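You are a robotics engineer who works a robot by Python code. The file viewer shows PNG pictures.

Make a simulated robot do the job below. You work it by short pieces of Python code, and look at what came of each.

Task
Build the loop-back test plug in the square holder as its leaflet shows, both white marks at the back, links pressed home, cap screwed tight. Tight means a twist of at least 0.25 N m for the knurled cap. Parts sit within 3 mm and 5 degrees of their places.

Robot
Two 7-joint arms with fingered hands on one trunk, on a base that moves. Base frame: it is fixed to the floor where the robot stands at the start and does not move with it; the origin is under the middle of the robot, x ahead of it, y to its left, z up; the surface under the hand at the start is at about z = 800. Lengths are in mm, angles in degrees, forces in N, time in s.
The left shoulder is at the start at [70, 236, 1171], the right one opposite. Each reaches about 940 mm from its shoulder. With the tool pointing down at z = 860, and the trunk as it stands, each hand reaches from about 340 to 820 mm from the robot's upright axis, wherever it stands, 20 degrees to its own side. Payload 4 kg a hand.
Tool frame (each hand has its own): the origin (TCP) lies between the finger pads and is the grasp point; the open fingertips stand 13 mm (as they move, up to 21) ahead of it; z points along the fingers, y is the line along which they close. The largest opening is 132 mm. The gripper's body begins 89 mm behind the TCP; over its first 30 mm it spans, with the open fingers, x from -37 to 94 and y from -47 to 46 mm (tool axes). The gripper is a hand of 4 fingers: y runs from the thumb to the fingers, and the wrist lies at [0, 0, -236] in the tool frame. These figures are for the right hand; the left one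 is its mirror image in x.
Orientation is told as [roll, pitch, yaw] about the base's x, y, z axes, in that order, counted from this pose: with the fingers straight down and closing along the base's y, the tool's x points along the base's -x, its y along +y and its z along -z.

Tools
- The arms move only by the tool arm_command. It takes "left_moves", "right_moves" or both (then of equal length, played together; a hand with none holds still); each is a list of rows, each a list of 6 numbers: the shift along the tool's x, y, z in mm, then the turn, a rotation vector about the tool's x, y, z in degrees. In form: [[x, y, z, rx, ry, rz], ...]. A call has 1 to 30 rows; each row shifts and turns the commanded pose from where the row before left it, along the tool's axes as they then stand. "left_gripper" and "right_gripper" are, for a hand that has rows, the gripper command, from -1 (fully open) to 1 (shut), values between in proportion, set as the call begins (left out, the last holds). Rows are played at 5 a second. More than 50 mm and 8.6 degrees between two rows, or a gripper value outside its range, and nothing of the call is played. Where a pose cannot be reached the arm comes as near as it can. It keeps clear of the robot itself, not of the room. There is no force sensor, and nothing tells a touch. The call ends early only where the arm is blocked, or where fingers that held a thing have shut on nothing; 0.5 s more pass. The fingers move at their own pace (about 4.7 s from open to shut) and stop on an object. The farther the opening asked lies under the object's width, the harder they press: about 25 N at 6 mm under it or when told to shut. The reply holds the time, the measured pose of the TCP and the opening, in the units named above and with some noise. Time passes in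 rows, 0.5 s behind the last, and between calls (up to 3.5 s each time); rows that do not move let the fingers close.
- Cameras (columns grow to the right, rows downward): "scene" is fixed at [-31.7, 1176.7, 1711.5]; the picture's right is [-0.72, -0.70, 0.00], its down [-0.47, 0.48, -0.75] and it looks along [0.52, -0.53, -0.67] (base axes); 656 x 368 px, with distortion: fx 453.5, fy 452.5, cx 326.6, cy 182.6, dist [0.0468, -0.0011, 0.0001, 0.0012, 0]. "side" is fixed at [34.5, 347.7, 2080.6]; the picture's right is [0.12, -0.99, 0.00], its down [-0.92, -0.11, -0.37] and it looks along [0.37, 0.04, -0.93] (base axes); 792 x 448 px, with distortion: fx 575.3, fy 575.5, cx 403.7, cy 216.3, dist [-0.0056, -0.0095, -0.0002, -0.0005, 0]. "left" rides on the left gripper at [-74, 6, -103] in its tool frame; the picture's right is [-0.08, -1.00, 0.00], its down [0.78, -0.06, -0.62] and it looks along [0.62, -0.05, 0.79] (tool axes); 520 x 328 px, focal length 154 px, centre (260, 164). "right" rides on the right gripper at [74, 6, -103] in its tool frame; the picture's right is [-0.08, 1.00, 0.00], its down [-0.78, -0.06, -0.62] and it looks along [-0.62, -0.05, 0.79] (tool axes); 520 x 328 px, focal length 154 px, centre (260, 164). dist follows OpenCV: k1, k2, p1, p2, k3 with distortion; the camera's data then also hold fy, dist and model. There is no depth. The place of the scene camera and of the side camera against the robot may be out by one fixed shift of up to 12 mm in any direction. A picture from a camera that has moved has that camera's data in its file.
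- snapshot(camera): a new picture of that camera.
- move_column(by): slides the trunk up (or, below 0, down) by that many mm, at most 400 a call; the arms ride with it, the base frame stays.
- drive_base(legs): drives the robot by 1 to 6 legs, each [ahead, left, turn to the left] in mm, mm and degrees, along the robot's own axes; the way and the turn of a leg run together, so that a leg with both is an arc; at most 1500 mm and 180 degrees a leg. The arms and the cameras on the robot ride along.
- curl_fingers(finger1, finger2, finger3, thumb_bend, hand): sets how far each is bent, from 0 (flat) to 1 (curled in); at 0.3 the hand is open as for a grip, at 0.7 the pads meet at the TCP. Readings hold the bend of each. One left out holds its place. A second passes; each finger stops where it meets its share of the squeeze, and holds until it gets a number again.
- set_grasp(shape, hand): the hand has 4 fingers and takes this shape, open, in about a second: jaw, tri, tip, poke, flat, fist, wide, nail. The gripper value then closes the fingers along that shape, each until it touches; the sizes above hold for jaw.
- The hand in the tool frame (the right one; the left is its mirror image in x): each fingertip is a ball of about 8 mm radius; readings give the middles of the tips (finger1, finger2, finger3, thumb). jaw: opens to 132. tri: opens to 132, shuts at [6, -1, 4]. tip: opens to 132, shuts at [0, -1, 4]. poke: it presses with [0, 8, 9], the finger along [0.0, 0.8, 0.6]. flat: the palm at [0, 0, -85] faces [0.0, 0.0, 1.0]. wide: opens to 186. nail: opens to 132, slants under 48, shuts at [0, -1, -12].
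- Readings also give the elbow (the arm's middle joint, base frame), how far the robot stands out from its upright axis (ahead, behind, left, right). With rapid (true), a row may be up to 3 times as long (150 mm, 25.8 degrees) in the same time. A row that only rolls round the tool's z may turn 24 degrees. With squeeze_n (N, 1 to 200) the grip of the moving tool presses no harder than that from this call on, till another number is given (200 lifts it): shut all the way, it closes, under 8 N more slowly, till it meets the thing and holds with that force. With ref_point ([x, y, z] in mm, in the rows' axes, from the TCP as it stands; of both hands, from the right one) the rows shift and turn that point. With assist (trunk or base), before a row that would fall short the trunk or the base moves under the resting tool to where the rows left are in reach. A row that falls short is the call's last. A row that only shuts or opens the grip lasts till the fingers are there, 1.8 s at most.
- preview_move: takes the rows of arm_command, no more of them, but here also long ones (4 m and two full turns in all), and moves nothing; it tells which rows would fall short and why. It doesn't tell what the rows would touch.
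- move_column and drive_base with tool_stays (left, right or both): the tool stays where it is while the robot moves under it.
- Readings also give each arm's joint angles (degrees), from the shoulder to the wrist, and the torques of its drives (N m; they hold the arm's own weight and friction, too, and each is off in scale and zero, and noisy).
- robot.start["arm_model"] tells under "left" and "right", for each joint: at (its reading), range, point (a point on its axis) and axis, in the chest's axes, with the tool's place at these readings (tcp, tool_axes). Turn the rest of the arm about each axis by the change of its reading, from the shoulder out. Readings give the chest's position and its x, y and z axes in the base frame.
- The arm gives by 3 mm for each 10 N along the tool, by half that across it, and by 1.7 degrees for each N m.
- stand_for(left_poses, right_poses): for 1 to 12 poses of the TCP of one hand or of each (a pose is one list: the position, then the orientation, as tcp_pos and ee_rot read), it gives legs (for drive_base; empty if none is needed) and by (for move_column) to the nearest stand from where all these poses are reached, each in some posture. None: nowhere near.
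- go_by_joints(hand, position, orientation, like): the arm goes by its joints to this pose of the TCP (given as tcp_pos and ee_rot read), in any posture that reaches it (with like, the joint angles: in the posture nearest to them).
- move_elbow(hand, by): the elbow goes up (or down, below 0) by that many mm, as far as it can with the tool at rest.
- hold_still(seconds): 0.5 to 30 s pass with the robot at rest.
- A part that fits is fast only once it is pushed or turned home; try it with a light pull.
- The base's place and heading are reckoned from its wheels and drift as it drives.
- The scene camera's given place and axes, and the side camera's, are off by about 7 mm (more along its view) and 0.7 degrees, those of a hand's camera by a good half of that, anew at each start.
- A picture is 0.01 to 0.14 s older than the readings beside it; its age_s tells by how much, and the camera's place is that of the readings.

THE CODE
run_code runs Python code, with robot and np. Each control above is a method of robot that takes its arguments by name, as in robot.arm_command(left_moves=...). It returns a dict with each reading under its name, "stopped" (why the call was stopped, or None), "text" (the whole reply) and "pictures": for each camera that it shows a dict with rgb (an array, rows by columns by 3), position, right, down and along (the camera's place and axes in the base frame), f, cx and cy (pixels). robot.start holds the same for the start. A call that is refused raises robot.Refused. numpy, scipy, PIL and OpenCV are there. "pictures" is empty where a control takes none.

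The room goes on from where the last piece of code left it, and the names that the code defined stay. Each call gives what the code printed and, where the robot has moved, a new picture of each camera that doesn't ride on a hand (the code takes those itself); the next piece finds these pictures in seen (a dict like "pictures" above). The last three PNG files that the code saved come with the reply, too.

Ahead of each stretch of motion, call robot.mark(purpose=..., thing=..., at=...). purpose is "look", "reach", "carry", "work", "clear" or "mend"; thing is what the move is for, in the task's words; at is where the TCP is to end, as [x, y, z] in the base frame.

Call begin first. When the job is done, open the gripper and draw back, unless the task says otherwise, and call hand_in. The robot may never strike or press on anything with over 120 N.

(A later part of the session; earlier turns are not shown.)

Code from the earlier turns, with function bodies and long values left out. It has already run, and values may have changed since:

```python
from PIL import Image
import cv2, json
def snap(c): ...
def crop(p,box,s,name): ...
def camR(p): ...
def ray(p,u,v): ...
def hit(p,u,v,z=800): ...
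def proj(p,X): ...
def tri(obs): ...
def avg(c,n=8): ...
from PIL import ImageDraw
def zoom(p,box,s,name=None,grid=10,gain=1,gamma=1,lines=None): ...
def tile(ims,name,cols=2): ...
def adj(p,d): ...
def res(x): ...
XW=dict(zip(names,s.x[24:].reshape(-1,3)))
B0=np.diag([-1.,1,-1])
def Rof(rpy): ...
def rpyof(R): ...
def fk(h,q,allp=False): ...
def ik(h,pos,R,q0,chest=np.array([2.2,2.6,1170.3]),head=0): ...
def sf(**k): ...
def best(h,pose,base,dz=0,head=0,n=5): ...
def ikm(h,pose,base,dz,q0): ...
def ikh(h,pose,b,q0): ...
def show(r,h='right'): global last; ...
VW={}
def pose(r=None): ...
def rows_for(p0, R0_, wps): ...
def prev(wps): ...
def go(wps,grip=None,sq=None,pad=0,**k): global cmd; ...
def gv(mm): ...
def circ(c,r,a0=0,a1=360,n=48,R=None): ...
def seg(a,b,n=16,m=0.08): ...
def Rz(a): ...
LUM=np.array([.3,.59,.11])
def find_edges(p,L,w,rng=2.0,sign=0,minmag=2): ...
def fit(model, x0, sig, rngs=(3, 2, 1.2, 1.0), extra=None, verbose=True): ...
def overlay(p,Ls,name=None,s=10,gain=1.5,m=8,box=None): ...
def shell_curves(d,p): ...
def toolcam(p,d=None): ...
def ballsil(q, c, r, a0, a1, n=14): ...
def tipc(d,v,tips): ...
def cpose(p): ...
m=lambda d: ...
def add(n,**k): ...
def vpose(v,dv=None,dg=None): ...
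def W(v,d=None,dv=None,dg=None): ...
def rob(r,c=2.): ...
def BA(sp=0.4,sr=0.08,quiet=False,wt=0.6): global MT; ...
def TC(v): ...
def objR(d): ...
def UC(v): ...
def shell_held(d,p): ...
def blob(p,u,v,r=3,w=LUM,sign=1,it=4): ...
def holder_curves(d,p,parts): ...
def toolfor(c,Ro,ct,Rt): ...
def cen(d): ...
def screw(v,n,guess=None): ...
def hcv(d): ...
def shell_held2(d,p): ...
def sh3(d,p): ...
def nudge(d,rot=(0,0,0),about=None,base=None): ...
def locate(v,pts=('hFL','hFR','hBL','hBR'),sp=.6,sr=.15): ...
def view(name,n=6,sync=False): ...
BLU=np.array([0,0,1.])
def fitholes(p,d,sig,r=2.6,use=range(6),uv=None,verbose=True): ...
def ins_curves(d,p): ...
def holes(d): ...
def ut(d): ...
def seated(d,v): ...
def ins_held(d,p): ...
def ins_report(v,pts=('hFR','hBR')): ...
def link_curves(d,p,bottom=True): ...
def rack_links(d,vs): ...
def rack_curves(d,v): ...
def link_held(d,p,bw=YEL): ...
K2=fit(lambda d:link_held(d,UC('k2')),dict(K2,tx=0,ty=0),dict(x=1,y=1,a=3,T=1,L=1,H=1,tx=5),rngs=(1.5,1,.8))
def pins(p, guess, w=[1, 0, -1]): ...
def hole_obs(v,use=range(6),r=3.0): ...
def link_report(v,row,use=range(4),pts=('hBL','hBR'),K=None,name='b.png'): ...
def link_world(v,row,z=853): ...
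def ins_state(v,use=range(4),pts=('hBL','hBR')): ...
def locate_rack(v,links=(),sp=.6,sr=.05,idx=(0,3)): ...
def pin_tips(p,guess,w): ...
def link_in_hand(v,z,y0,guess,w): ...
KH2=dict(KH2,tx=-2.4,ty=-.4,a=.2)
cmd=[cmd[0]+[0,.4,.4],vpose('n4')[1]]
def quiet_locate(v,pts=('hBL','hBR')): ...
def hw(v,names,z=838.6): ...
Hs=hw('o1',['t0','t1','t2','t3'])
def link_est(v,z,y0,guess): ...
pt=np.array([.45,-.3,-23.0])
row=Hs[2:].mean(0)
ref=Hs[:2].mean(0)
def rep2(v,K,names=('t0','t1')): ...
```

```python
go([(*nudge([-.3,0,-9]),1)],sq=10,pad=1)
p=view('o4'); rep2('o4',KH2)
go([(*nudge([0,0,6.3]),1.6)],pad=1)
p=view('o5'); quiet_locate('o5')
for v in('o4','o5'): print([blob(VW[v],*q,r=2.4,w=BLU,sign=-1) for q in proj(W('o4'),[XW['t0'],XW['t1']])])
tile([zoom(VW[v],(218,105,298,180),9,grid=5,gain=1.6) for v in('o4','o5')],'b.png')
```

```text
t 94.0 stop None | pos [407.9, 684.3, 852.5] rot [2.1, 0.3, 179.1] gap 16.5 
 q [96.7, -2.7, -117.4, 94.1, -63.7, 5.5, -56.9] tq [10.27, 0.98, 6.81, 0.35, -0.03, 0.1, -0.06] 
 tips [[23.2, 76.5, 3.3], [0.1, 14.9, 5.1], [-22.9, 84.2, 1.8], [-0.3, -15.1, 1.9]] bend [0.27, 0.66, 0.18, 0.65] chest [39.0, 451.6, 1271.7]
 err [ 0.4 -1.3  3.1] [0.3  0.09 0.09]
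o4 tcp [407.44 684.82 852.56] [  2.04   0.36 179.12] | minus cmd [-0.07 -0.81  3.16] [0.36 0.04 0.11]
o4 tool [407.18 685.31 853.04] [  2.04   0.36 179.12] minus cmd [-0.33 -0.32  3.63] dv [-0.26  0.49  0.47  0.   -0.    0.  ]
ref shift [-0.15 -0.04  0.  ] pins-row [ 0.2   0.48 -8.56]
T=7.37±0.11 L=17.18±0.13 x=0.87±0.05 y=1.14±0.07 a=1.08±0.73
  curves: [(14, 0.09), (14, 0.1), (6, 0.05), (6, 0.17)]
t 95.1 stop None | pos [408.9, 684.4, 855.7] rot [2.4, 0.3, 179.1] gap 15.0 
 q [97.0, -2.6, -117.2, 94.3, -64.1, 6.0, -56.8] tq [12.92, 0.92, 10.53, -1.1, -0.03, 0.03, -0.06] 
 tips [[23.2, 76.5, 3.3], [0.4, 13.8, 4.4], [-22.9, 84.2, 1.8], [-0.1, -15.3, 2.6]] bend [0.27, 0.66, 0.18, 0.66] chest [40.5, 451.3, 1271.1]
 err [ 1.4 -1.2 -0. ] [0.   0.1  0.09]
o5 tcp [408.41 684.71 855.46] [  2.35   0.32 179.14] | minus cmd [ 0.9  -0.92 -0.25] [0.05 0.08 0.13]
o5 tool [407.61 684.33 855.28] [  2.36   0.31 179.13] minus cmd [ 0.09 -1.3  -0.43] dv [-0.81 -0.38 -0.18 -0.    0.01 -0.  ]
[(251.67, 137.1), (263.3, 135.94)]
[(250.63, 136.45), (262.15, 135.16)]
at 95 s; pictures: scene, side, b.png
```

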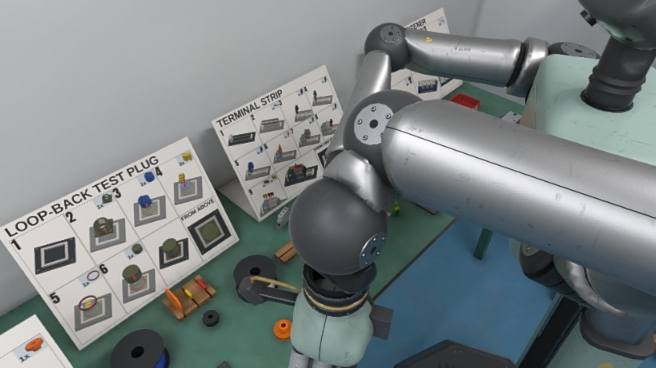

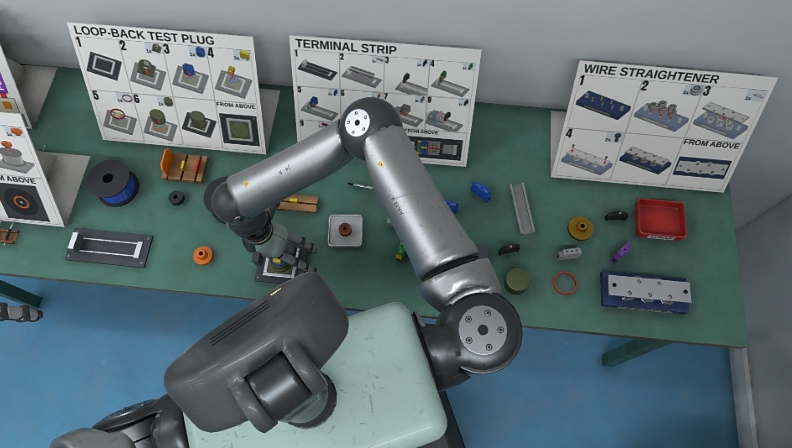

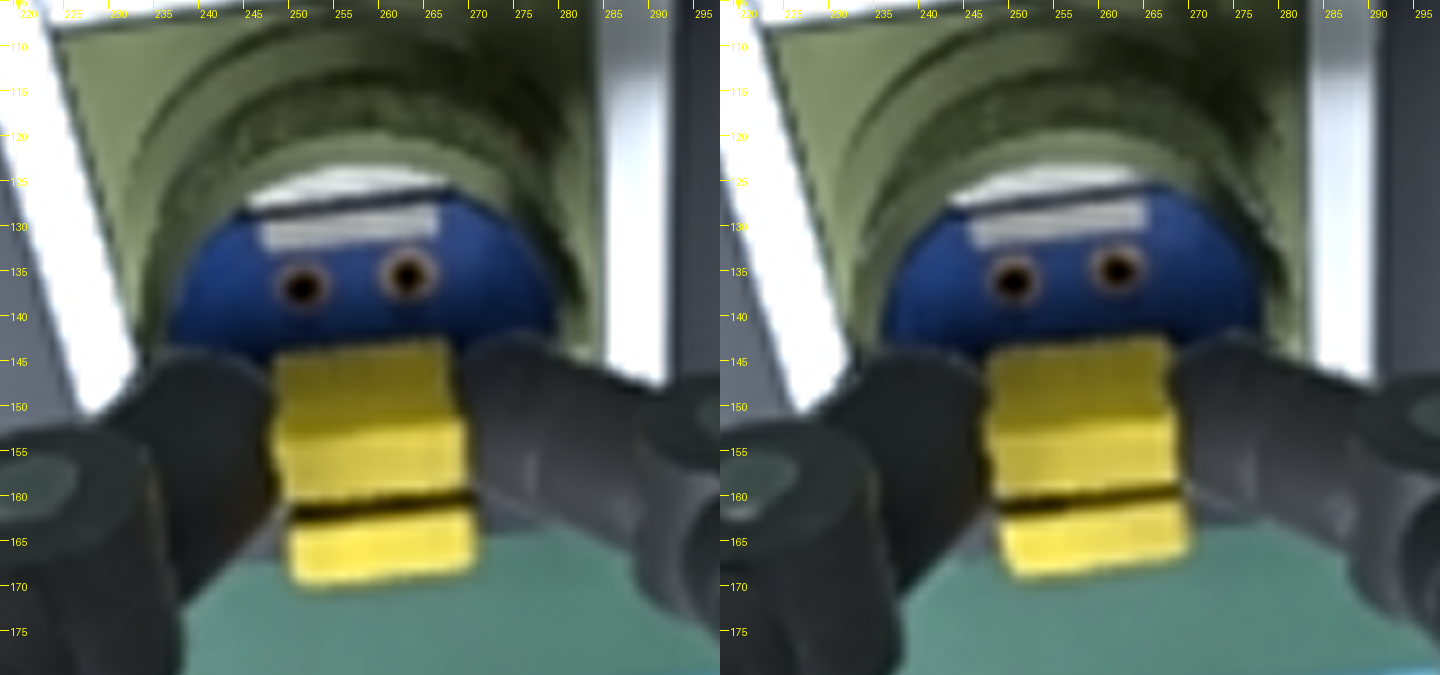

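```python
def tops(v,xs,z0=852.8,y=684.5):
    p=W(v);o=[]
    for x in xs:
        d=fit(lambda d:link_held(d,p)[:2],dict(x=x,y=y,z=z0,a=179.2,tx=0,ty=0,T=7.3,L=17.1,H=14.3),dict(z=3,tx=5,T=.5),rngs=(1.2,1,.8),verbose=False); o.append((round(d['z'],2),round(d['tx'],1),round(d['T'],2)))
    print(v,[tuple(map(float,k)) for k in o])
tops('m9',[396.3]);tops('m10',[396.3])
for v in('o4','o5'): tops(v,[396.3,406.8]); print(hw(v,['t0','t1']).round(2).tolist())
```

```text
m9 [(853.36, 0.9, 7.1)]
m10 [(853.21, 0.7, 7.29)]
o4 [(852.91, 1.9, 7.34), (853.58, 1.5, 7.32)]
[[417.38, 689.13, 838.6], [417.35, 679.08, 838.6]]
o5 [(853.1, 2.5, 7.19), (854.27, 1.0, 7.31)]
[[417.34, 689.03, 838.6], [417.42, 678.92, 838.6]]
at 95 s; pictures: none, as the robot has not moved
```

```python
go([(*nudge([0,.3,2.2]),1.1)],pad=1)
p=view('o6'); quiet_locate('o6'); tops('o6',[396.3]); tops('o6',[406.8],856.3); print(hw('o6',['t0','t1']).round(2).tolist())
tile([zoom(VW[v],(218,105,298,180),9,grid=5,gain=1.6) for v in('o5','o6')],'b.png')
```

```text
t 96.0 stop None | pos [407.8, 684.5, 857.2] rot [2.4, 0.3, 179.1] gap 15.0 
 q [97.2, -2.6, -117.0, 94.5, -64.3, 6.1, -56.7] tq [12.89, 1.11, 11.28, -0.92, -0.02, -0.02, -0.08] 
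 tips [[23.2, 76.5, 3.3], [0.4, 13.8, 4.4], [-22.8, 84.8, 1.4], [-0.1, -15.3, 2.6]] bend [0.27, 0.66, 0.18, 0.66] chest [40.5, 451.3, 1271.2]
 err [ 0.3 -1.4 -0.7] [0.   0.1  0.09]
o6 tcp [407.28 684.76 856.97] [  2.38   0.27 179.1 ] | minus cmd [-0.24 -1.17 -0.94] [0.02 0.13 0.09]
o6 tool [407.16 684.43 857.39] [  2.38   0.27 179.1 ] minus cmd [-0.36 -1.49 -0.52] dv [-0.12 -0.33  0.41 -0.   -0.   -0.  ]
o6 [(853.62, 2.1, 6.41)]
o6 [(856.64, 1.1, 6.64)]
[[417.3, 688.57, 838.6], [417.55, 678.63, 838.6]]
at 96 s; pictures: scene, side, b.png
```

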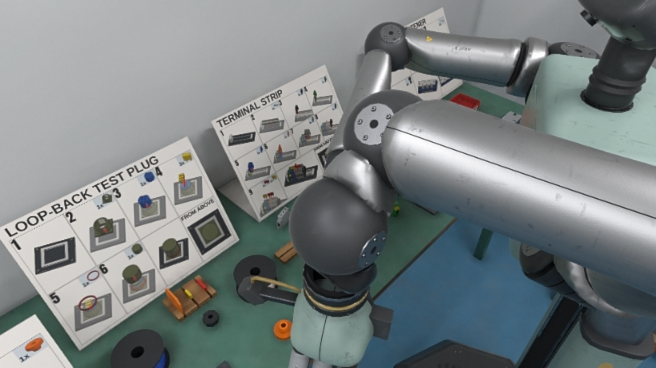

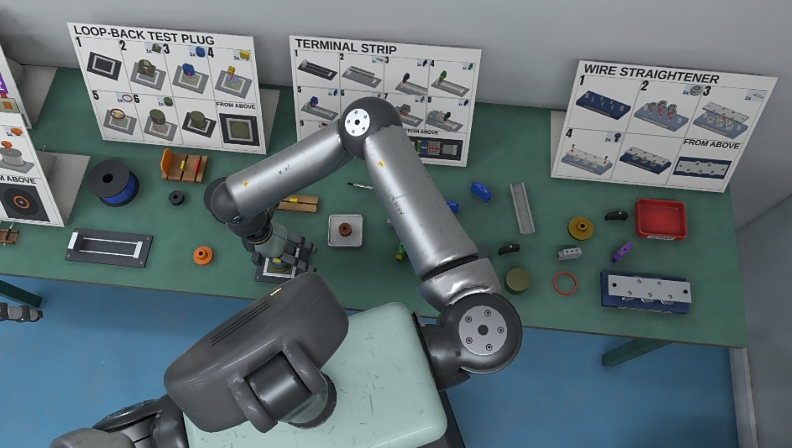

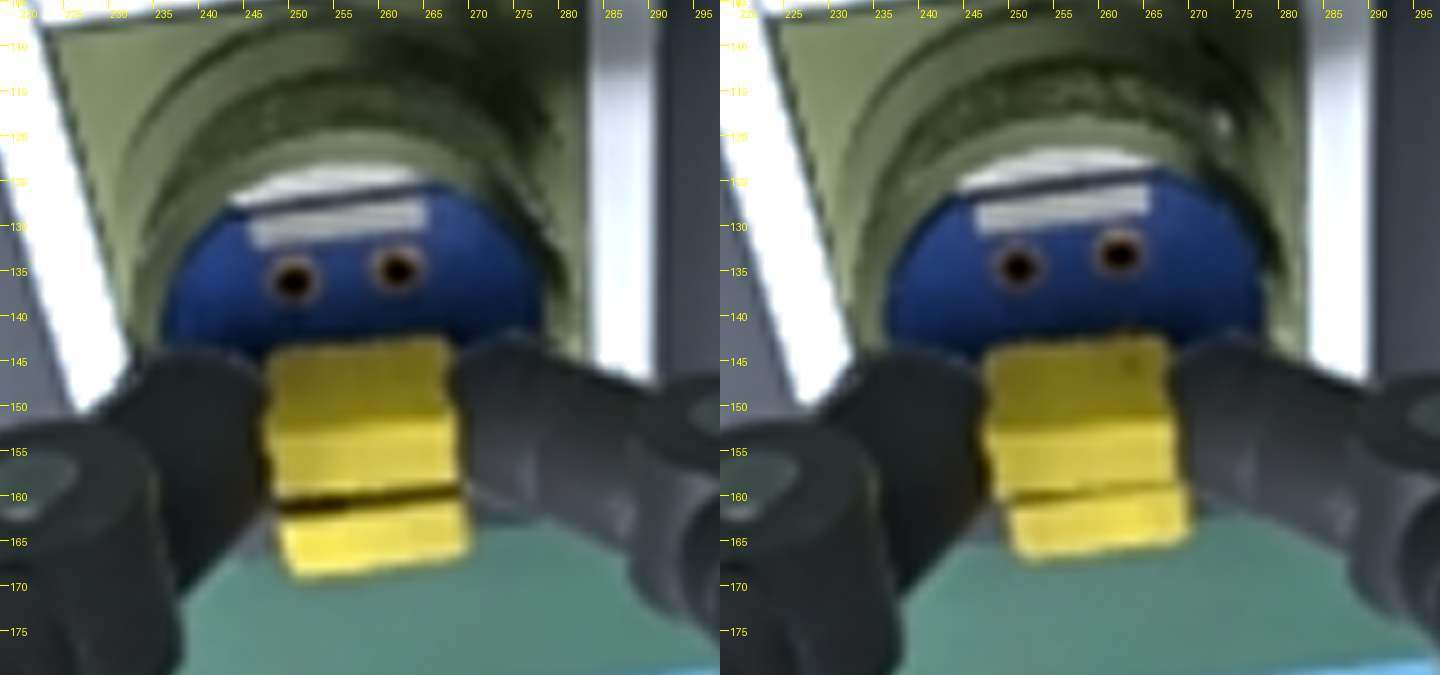

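```python
robot.mark(purpose='mend',thing='second link',at=[407,685,852])
go([(*nudge([0,0,8]),2)],pad=1)
p=view('o7',10); t,R=quiet_locate('o7'); Hs=hw('o7',['t0','t1','t2','t3']);print(Hs.round(2).tolist())
link_est('o7',-.2,.4,[(252,141.6),(263,140.8)])
print('pins-row',(t+R@B0@pt-Hs[2:].mean(0)).round(2))
tile([zoom(VW[v],(218,105,298,180),9,grid=5,gain=1.6) for v in('o2','o7')],'b.png')
```

```text
t 97.3 stop None | pos [408.3, 684.1, 865.8] rot [2.4, 0.3, 179.1] gap 15.0 
 q [98.0, -2.3, -116.3, 95.1, -64.9, 6.7, -56.4] tq [12.88, 1.77, 10.44, -1.5, 0.07, 0.05, -0.1] 
 tips [[23.2, 76.5, 3.3], [0.4, 13.8, 4.4], [-22.8, 84.8, 1.4], [-0.1, -15.3, 2.6]] bend [0.27, 0.66, 0.18, 0.66] chest [40.5, 451.2, 1271.2]
 err [ 0.8 -1.8 -0.1] [0.   0.1  0.09]
o7 tcp [407.9  683.92 866.16] [  2.39   0.28 179.08] | minus cmd [ 0.38 -2.    0.25] [0.01 0.12 0.07]
o7 tool [407.16 684.59 865.64] [  2.38   0.27 179.08] minus cmd [-0.35 -1.33 -0.27] dv [-0.73  0.67 -0.53  0.01  0.01  0.  ]
[[417.43, 688.9, 838.6], [417.77, 678.95, 838.6], [406.25, 688.68, 838.6], [406.93, 678.83, 838.6]]
T=8.41±0.10 L=16.98±0.13 x=0.96±0.06 y=0.42±0.07 a=1.54±0.80 ty=0.30±0.46
  curves: [(14, 0.1), (14, 0.1), (6, 0.1), (6, 0.15), (8, 0.0)]
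 by body [  0.85  -0.53 -22.98]
 by pins [[252.15, 143.75], [264.25, 142.8]] [  1.76   0.12 -23.  ]
 by pins [[251.96, 143.8], [264.07, 142.85]] [  1.8   -0.06 -23.  ]
 by pins [[252.41, 139.4], [263.05, 141.35]] [-1.41e+00 -2.00e-02 -2.30e+01]
pins-row [0.22 0.18 4.04]
at 97 s; pictures: scene, side, b.png
```

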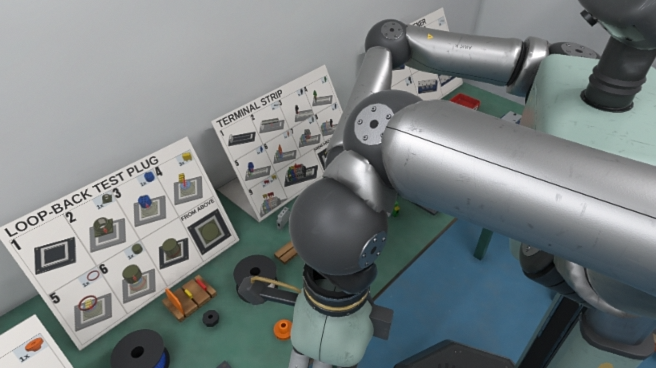

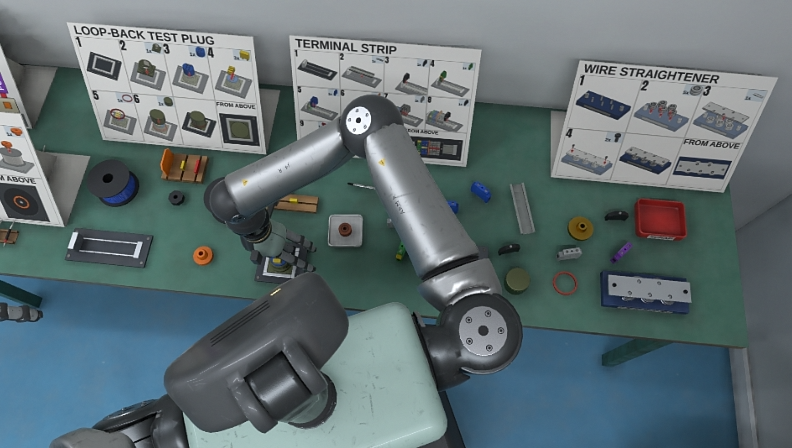

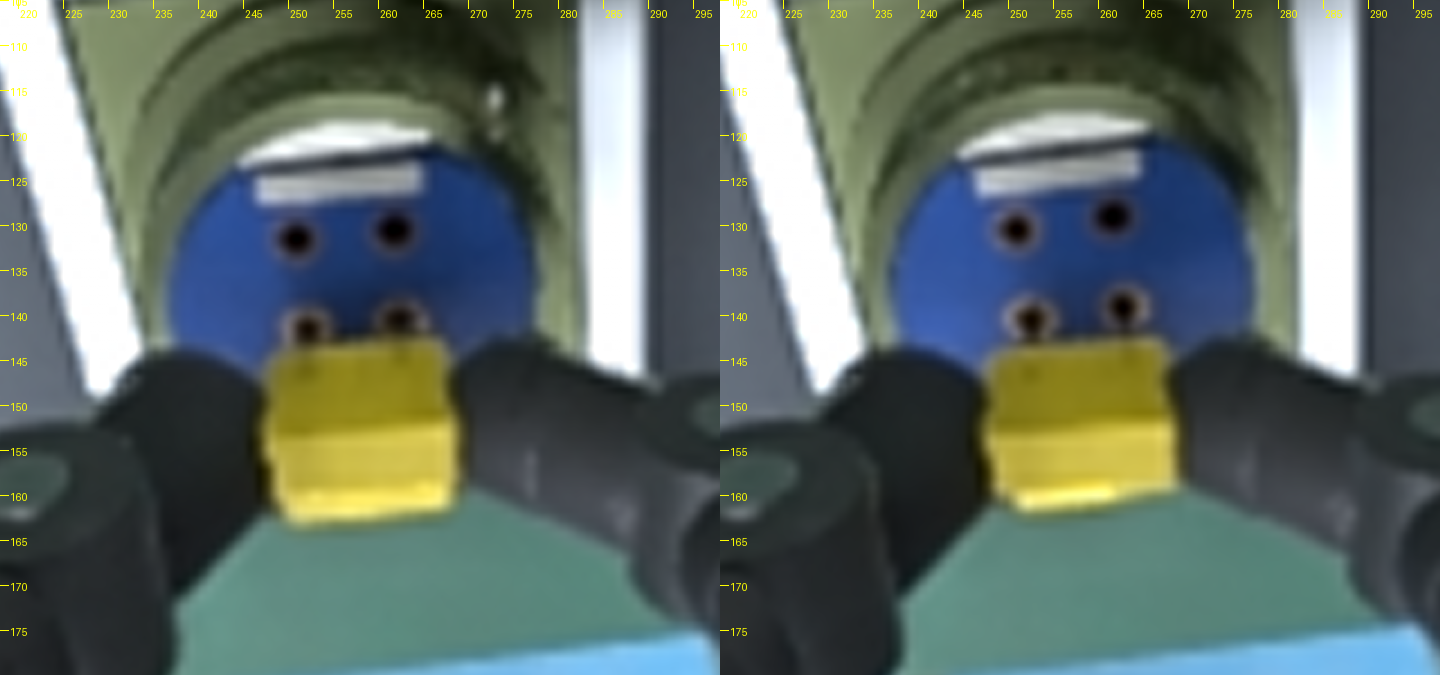

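```python
def topdown(v,z,c=(407.5,684.5),half=40,s=8,gain=1.5):
    p=W(v); g=np.arange(-half,half,1/s); A,B_=np.meshgrid(g,g); R=Rz(1.38)
    X=np.stack([-B_.ravel(),-A.ravel(),0*A.ravel()],1)@R.T+[c[0],c[1],z]; uv=proj(p,X).astype(np.float32).reshape(len(g),len(g),2)
    im=Image.fromarray(np.clip(cv2.remap(p['f32'],uv[...,0],uv[...,1],cv2.INTER_CUBIC)*gain,0,255).astype(np.uint8)); d=ImageDraw.Draw(im); n=len(g)
    d.line([(n/2,0),(n/2,n)],fill=(255,0,255)); d.line([(0,n/2),(n,n/2)],fill=(255,0,255)); d.text((5,5),v,fill=(255,255,0)); return im
tile([topdown(v,838.6,half=28) for v in('m1','m10','o1','o4','o5','o7')],'a.png',3)
tile([topdown(v,811,half=38,s=6) for v in('m1','m10','o1','o4','o5','o7')],'b.png',3)
for v in('m1','m4','m5','m6','m7','m8','m9','m10','o1','o2','o3','o4','o5','o6','o7'):
    p=W(v)
    d=fit(lambda d:[(p,seg(cen(d)+Rz(d['a'])@[d['fl'],-8,0],cen(d)+Rz(d['a'])@[d['fl'],8,0],14),LUM,1),(p,circ(cen(d),19.5,-22,22,14),LUM,0),(p,circ(cen(d),23,-10,80,20),LUM,0)],dict(x=407.6,y=684.6,z=836.1,a=1,fl=16.5),dict(x=1,y=1,a=3,fl=.2),rngs=(1.2,.8,.6),verbose=False)
    print(v,{k:round(float(d[k]),2) for k in d})
```

```text
m1 {'x': 408.42, 'y': 684.42, 'z': 836.1, 'a': 1.0, 'fl': 16.5}
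m4 {'x': 408.11, 'y': 684.47, 'z': 836.1, 'a': 1.0, 'fl': 16.5}
m5 {'x': 408.45, 'y': 684.59, 'z': 836.1, 'a': 1.0, 'fl': 16.5}
m6 {'x': 408.11, 'y': 684.85, 'z': 836.1, 'a': 9.69, 'fl': 16.19}
m7 {'x': 407.78, 'y': 684.86, 'z': 836.1, 'a': 2.67, 'fl': 15.72}
m8 {'x': 407.96, 'y': 684.33, 'z': 836.1, 'a': -4.19, 'fl': 16.23}
m9 {'x': 407.91, 'y': 684.62, 'z': 836.1, 'a': -0.23, 'fl': 15.63}
m10 {'x': 408.44, 'y': 683.96, 'z': 836.1, 'a': -1.09, 'fl': 15.25}
o1 {'x': 408.39, 'y': 684.0, 'z': 836.1, 'a': -0.53, 'fl': 14.99}
o2 {'x': 408.32, 'y': 683.99, 'z': 836.1, 'a': -0.38, 'fl': 14.85}
o3 {'x': 408.32, 'y': 684.36, 'z': 836.1, 'a': -0.02, 'fl': 14.99}
o4 {'x': 408.5, 'y': 684.07, 'z': 836.1, 'a': 0.77, 'fl': 15.01}
o5 {'x': 408.27, 'y': 684.59, 'z': 836.1, 'a': 1.27, 'fl': 15.23}
o6 {'x': 408.44, 'y': 684.05, 'z': 836.1, 'a': 1.46, 'fl': 15.06}
o7 {'x': 408.24, 'y': 684.29, 'z': 836.1, 'a': 1.05, 'fl': 15.19}
at 97 s; pictures: a.png, b.png
```

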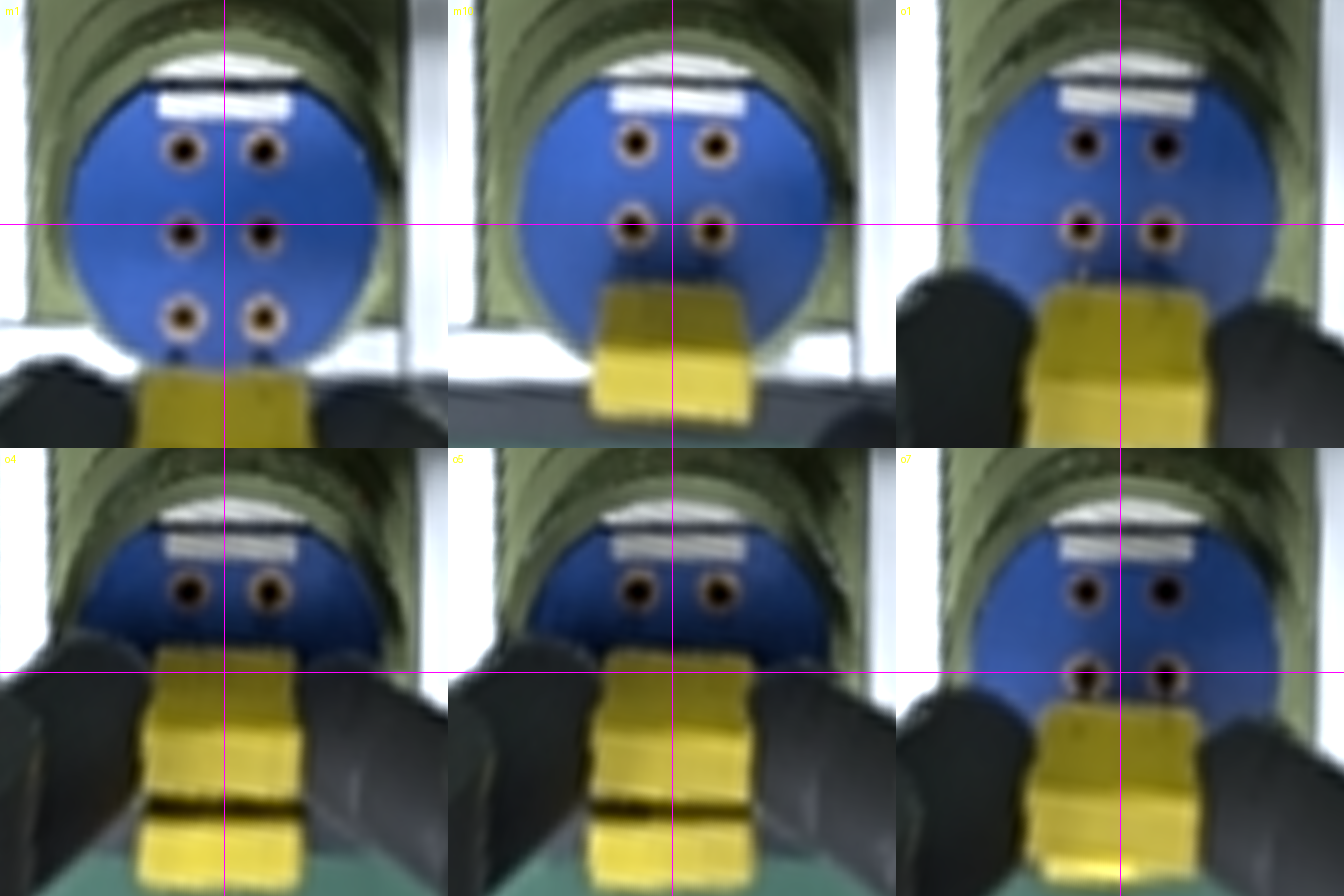

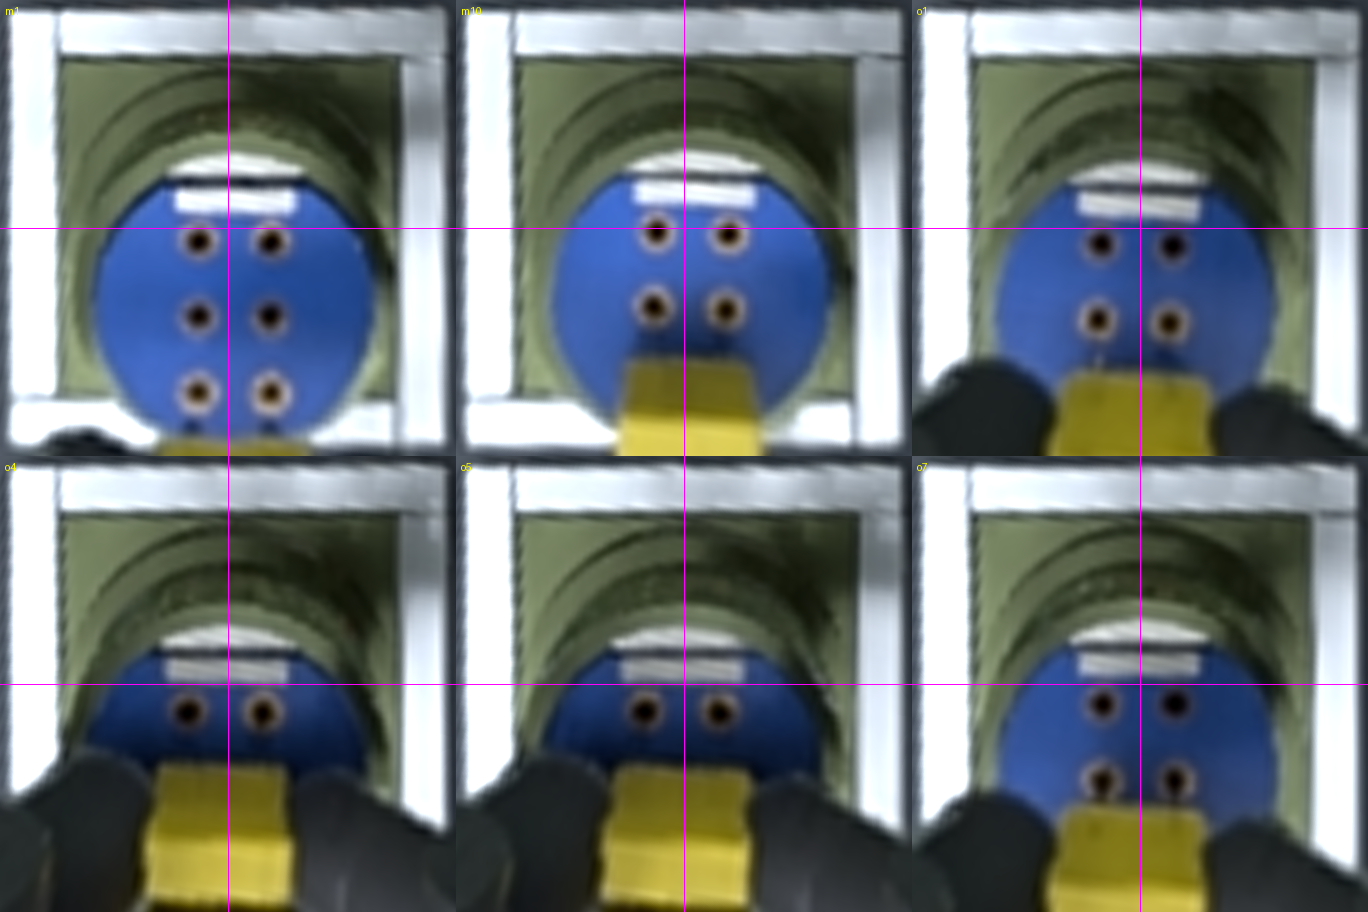

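```python
for i,X in enumerate(Hs): XW['t%d'%i]=X
ref=Hs[:2].mean(0); row=np.array([407.0,683.62,838.6])
go([(*nudge([0,-.15,-2.4],(0,0,2.5),[-.4,-.6,-23]),.8,1)],sq=8,pad=1)
p=view('o8'); rep2('o8',KH2)
```

```text
t 98.4 stop None | pos [407.8, 683.7, 863.1] rot [2.4, 0.4, -178.7] gap 14.6 
 q [98.1, -2.5, -116.8, 95.1, -64.4, 6.5, -58.4] tq [11.9, 0.6, 10.36, -1.0, 0.0, -0.12, 0.01] 
 tips [[23.2, 76.5, 3.3], [0.0, 14.7, 5.1], [-22.8, 84.8, 1.4], [-0.1, -15.3, 2.6]] bend [0.27, 0.66, 0.18, 0.66] chest [40.5, 451.3, 1271.2]
 err [ 0.3 -2.1 -0.4] [ 0.   -0.   -0.21]
o8 tcp [407.84 683.9  863.12] [   2.41    0.39 -178.66] | minus cmd [ 0.35 -1.89 -0.38] [-0.01  0.01 -0.17]
o8 tool [407.33 684.29 863.45] [   2.41    0.39 -178.67] minus cmd [-0.15 -1.5  -0.06] dv [-0.51  0.39  0.33  0.    0.   -0.  ]
ref shift [-0.04  0.01  0.  ] pins-row [ 0.1  -0.01  1.86]
T=6.54±0.11 L=16.96±0.13 x=0.15±0.06 y=0.56±0.07 a=0.25±0.76
  curves: [(14, 0.08), (14, 0.12), (6, 0.05), (6, 0.1)]
at 98 s; pictures: scene, side, b.png
```

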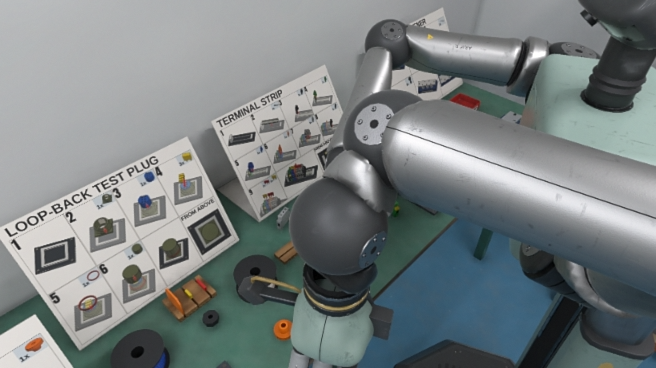

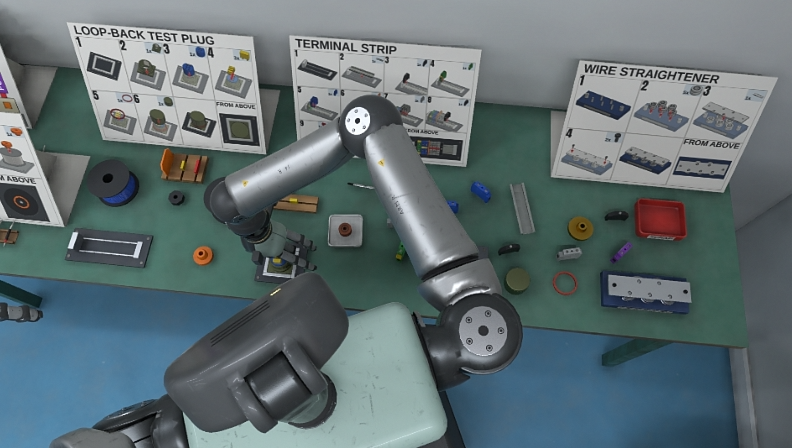

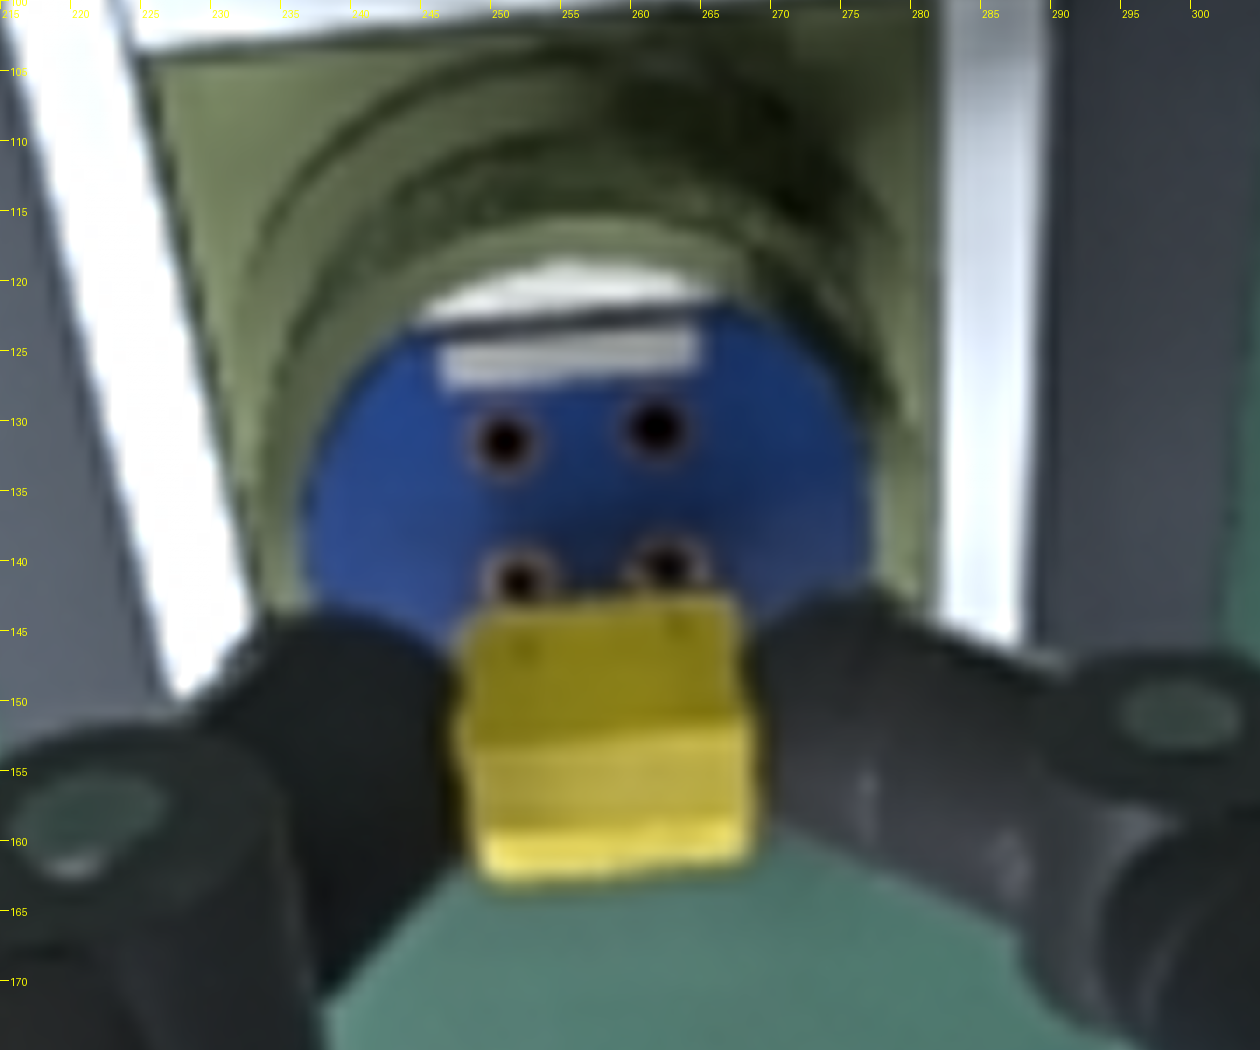

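```python
go([(*nudge([-.2,.1,-5.5]),.9)])
p=view('o9'); rep2('o9',KH2)
t,R=vpose('o9')
if t[2]-cmd[0][2]<1.0:
    go([(*nudge([0,0,-12]),1.2)],sq=10,pad=2)
    p=view('o10'); rep2('o10',KH2); tops('o10',[396.5,407.0])
    tile([zoom(VW[v],(218,105,298,180),9,grid=5,gain=1.6) for v in('o9','o10')],'b.png')
```

```text
t 100.1 stop None | pos [408.3, 683.3, 857.3] rot [2.4, 0.4, -178.8] gap 14.6 
 q [97.4, -2.8, -117.3, 94.6, -64.1, 6.1, -58.6] tq [12.51, 1.17, 10.1, -1.48, 0.1, 0.02, 0.07] 
 tips [[23.2, 76.5, 3.3], [0.0, 14.7, 5.1], [-22.8, 84.8, 1.4], [-0.1, -15.3, 2.6]] bend [0.27, 0.66, 0.18, 0.66] chest [40.5, 451.3, 1271.1]
 err [ 1.  -2.6 -0.7] [ 0.   -0.   -0.31]
o9 tcp [407.7  683.48 857.66] [   2.43    0.37 -178.73] | minus cmd [ 0.41 -2.41 -0.35] [-0.04  0.03 -0.24]
o9 tool [407.23 684.49 857.58] [   2.43    0.36 -178.73] minus cmd [-0.06 -1.4  -0.43] dv [-0.47  1.02 -0.08  0.01  0.    0.01]
ref shift [-0.08 -0.12  0.  ] pins-row [ 0.02  0.32 -4.01]
T=7.97±0.10 L=17.01±0.13 x=0.81±0.05 y=0.58±0.07 a=0.71±0.71
  curves: [(14, 0.08), (14, 0.1), (6, 0.05), (6, 0.15)]
t 102.6 stop None | pos [407.4, 687.2, 851.9] rot [1.9, 0.3, -178.6] gap 17.2 
 q [96.7, -2.8, -117.6, 94.0, -63.5, 5.4, -59.1] tq [8.66, 1.48, 3.55, -0.6, -0.06, -0.13, -0.1] 
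 tips [[23.2, 76.5, 3.3], [-0.8, 15.5, 5.0], [-22.8, 84.8, 1.4], [-0.2, -13.7, 2.0]] bend [0.27, 0.66, 0.17, 0.65] chest [38.2, 451.3, 1271.8]
 err [0.1 1.3 5.9] [ 0.5   0.11 -0.11]
o10 tcp [407.56 687.11 851.86] [   1.92    0.36 -178.61] | minus cmd [0.27 1.22 5.85] [ 0.47  0.05 -0.11]
o10 tool [407.35 686.05 852.44] [   1.93    0.36 -178.62] minus cmd [0.06 0.15 6.43] dv [-0.21 -1.07  0.58 -0.01 -0.   -0.01]
ref shift [-0.06  0.29  0.  ] pins-row [ 0.12  1.66 -9.16]
T=7.42±0.10 L=17.36±0.13 x=1.19±0.05 y=1.93±0.07 a=0.35±0.69
  curves: [(14, 0.09), (14, 0.01), (6, 0.05), (6, 0.15)]
o10 [(852.83, 4.3, 7.3), (853.43, 3.8, 7.36)]
at 103 s; pictures: scene, side, b.png
```

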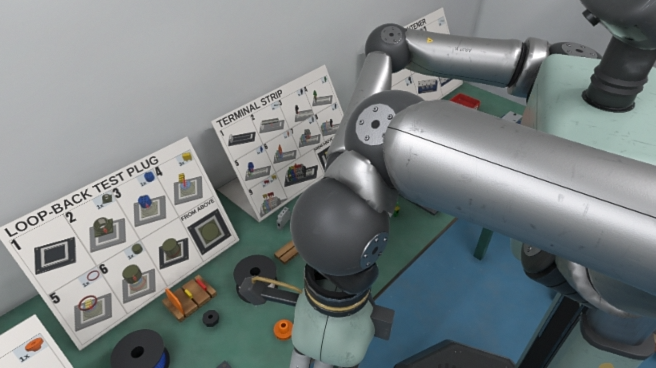

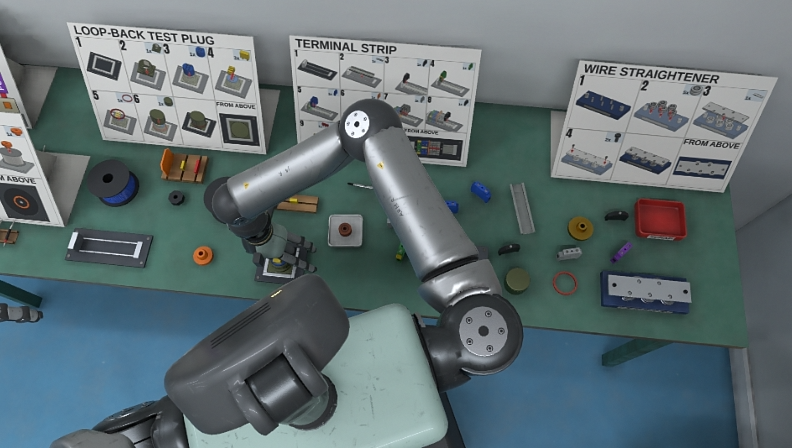

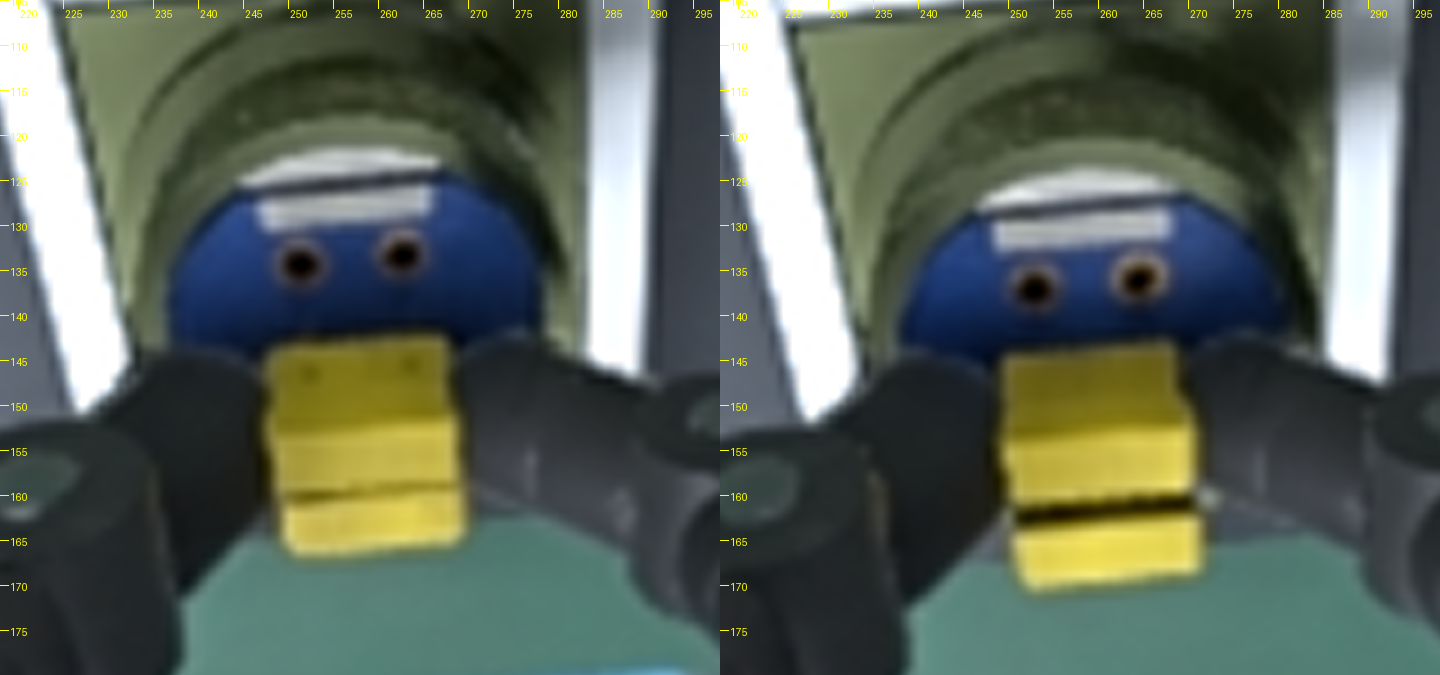

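```python
go([(*nudge([0,0,7]),2.4),(*nudge([0,0,11]),1.4)],sq=8,pad=1)
p=view('o11'); quiet_locate('o11'); print(hw('o11',['t0','t1']).round(2).tolist())
for v in('o10','o11'): print([blob(VW[v],*q,r=2.4,w=BLU,sign=-1) for q in proj(W('o10'),[XW['t0'],XW['t1']])])
tile([zoom(VW[v],(218,105,298,180),9,grid=5,gain=1.6) for v in('o10','o11')],'b.png')
```

```text
t 104.1 stop None | pos [407.7, 683.6, 856.4] rot [2.4, 0.4, -178.7] gap 15.9 
 q [97.3, -2.7, -117.2, 94.6, -64.1, 5.9, -58.7] tq [12.63, 1.33, 9.76, -1.16, -0.09, 0.02, -0.05] 
 tips [[23.2, 76.5, 3.3], [-0.4, 15.0, 4.6], [-22.8, 84.8, 1.4], [0.5, -16.2, 2.9]] bend [0.27, 0.66, 0.17, 0.65] chest [39.8, 452.0, 1271.3]
 err [ 0.4 -2.3 -0.6] [ 0.   -0.   -0.21]
o11 tcp [407.06 683.92 856.51] [   2.42    0.41 -178.66] | minus cmd [-0.22 -1.97 -0.5 ] [-0.02 -0.01 -0.17]
o11 tool [407.18 684.25 856.52] [   2.42    0.41 -178.66] minus cmd [-0.11 -1.65 -0.49] dv [ 0.12  0.33  0.02  0.   -0.    0.  ]
[[417.45, 689.16, 838.6], [417.56, 679.17, 838.6]]
[(252.96, 137.26), (264.52, 136.38)]
[(250.72, 135.04), (262.09, 134.13)]
at 104 s; pictures: scene, side, b.png
```

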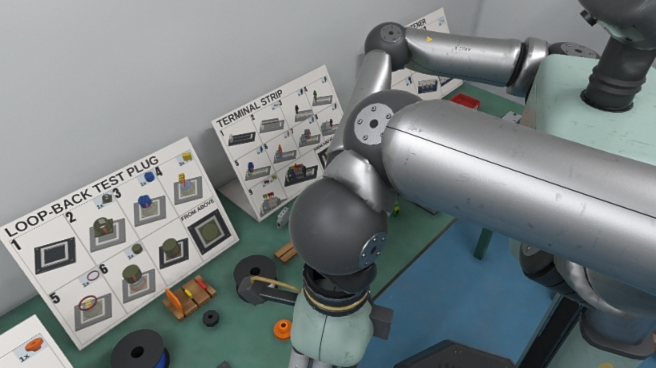

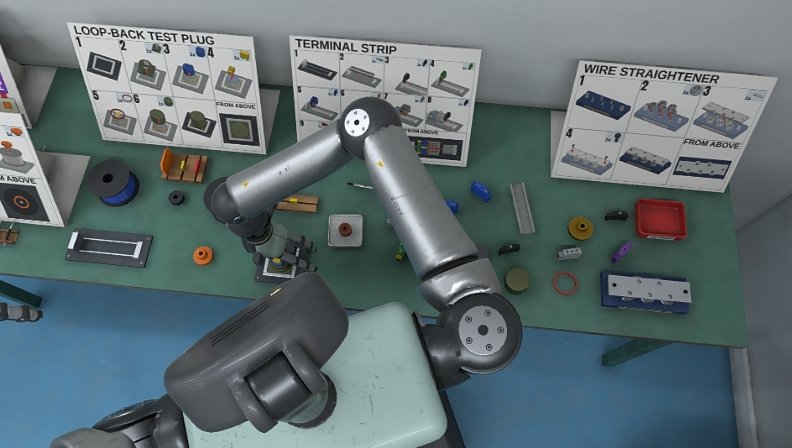

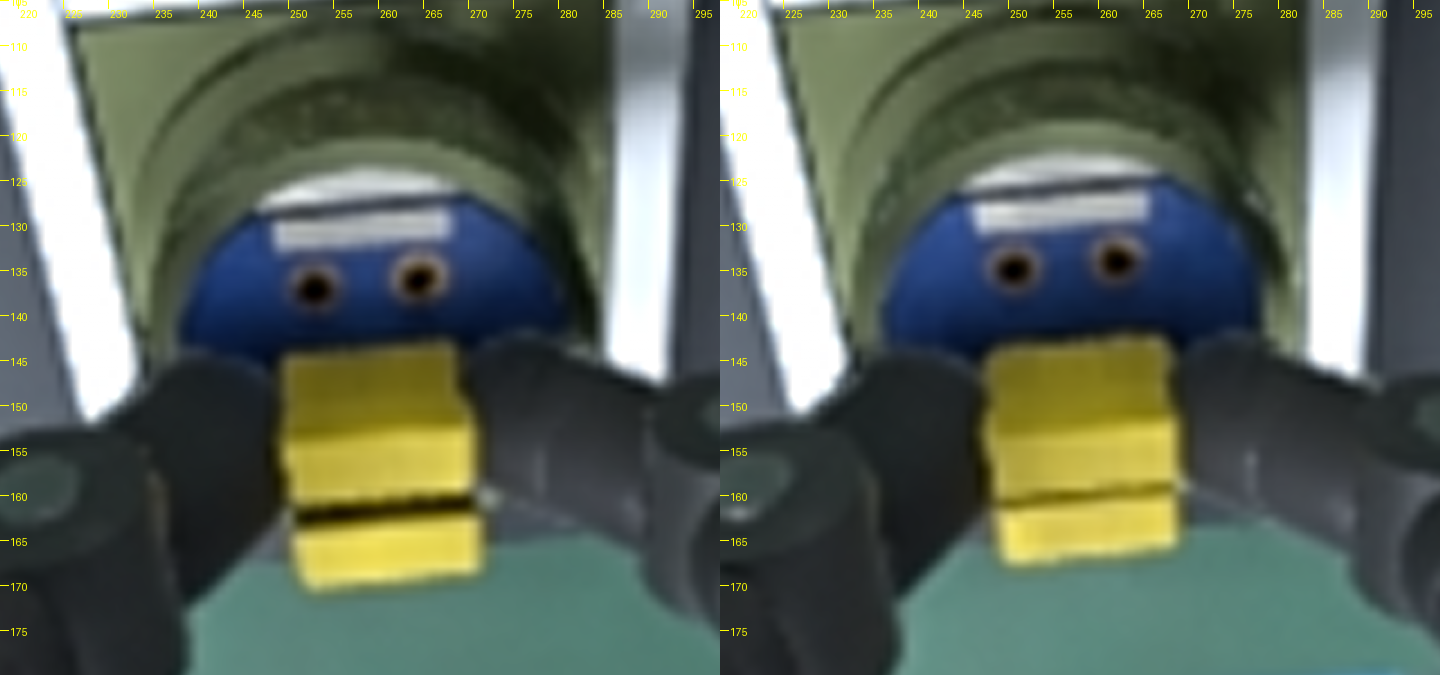

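```python
go([(*nudge([0,0,7.2]),1.8)])
p=view('o12'); quiet_locate('o12'); Hs=hw('o12',['t0','t1']);print(Hs.round(2).tolist())
ya=np.degrees(np.arctan2(Hs[1,0]-Hs[0,0],Hs[0,1]-Hs[1,1])); ref=Hs.mean(0); row=ref+Rz(ya)@[-10.56,0,0]; print(ya,row)
rep2('o12',KH2)
```

```text
t 105.2 stop None | pos [408.4, 683.9, 863.5] rot [2.4, 0.4, -178.8] gap 15.9 
 q [98.0, -2.5, -116.7, 95.0, -64.7, 6.4, -58.5] tq [13.0, 0.78, 10.68, 0.0, -0.02, 0.08, -0.08] 
 tips [[23.2, 76.5, 3.3], [-0.4, 15.0, 4.6], [-23.0, 86.2, 1.4], [0.5, -16.2, 2.9]] bend [0.27, 0.66, 0.17, 0.65] chest [39.8, 452.0, 1271.4]
 err [ 1.1 -2.  -0.7] [ 0.   -0.   -0.31]
o12 tcp [408.1  684.45 863.25] [   2.49    0.37 -178.71] | minus cmd [ 0.81 -1.44 -0.96] [-0.09  0.03 -0.22]
o12 tool [408.07 684.61 863.27] [   2.49    0.37 -178.7 ] minus cmd [ 0.78 -1.28 -0.94] dv [-0.03  0.16  0.01  0.    0.    0.01]
[[417.86, 689.13, 838.6], [418.1, 679.17, 838.6]]
1.3913485094687579 [407.42468577 683.89474059 838.6       ]
o12 tool [408.07 684.61 863.26] [   2.49    0.37 -178.7 ] minus cmd [ 0.78 -1.28 -0.95] dv [-0.03  0.16  0.01  0.    0.    0.01]
ref shift [-0. -0.  0.] pins-row [0.36 0.01 1.67]
T=6.49±0.11 L=17.16±0.13 x=0.26±0.06 y=0.50±0.07 a=-0.07±0.75
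  curves: [(14, 0.07), (14, 0.19), (6, 0.03), (6, 0.1)]
at 105 s; pictures: scene, side, b.png
```

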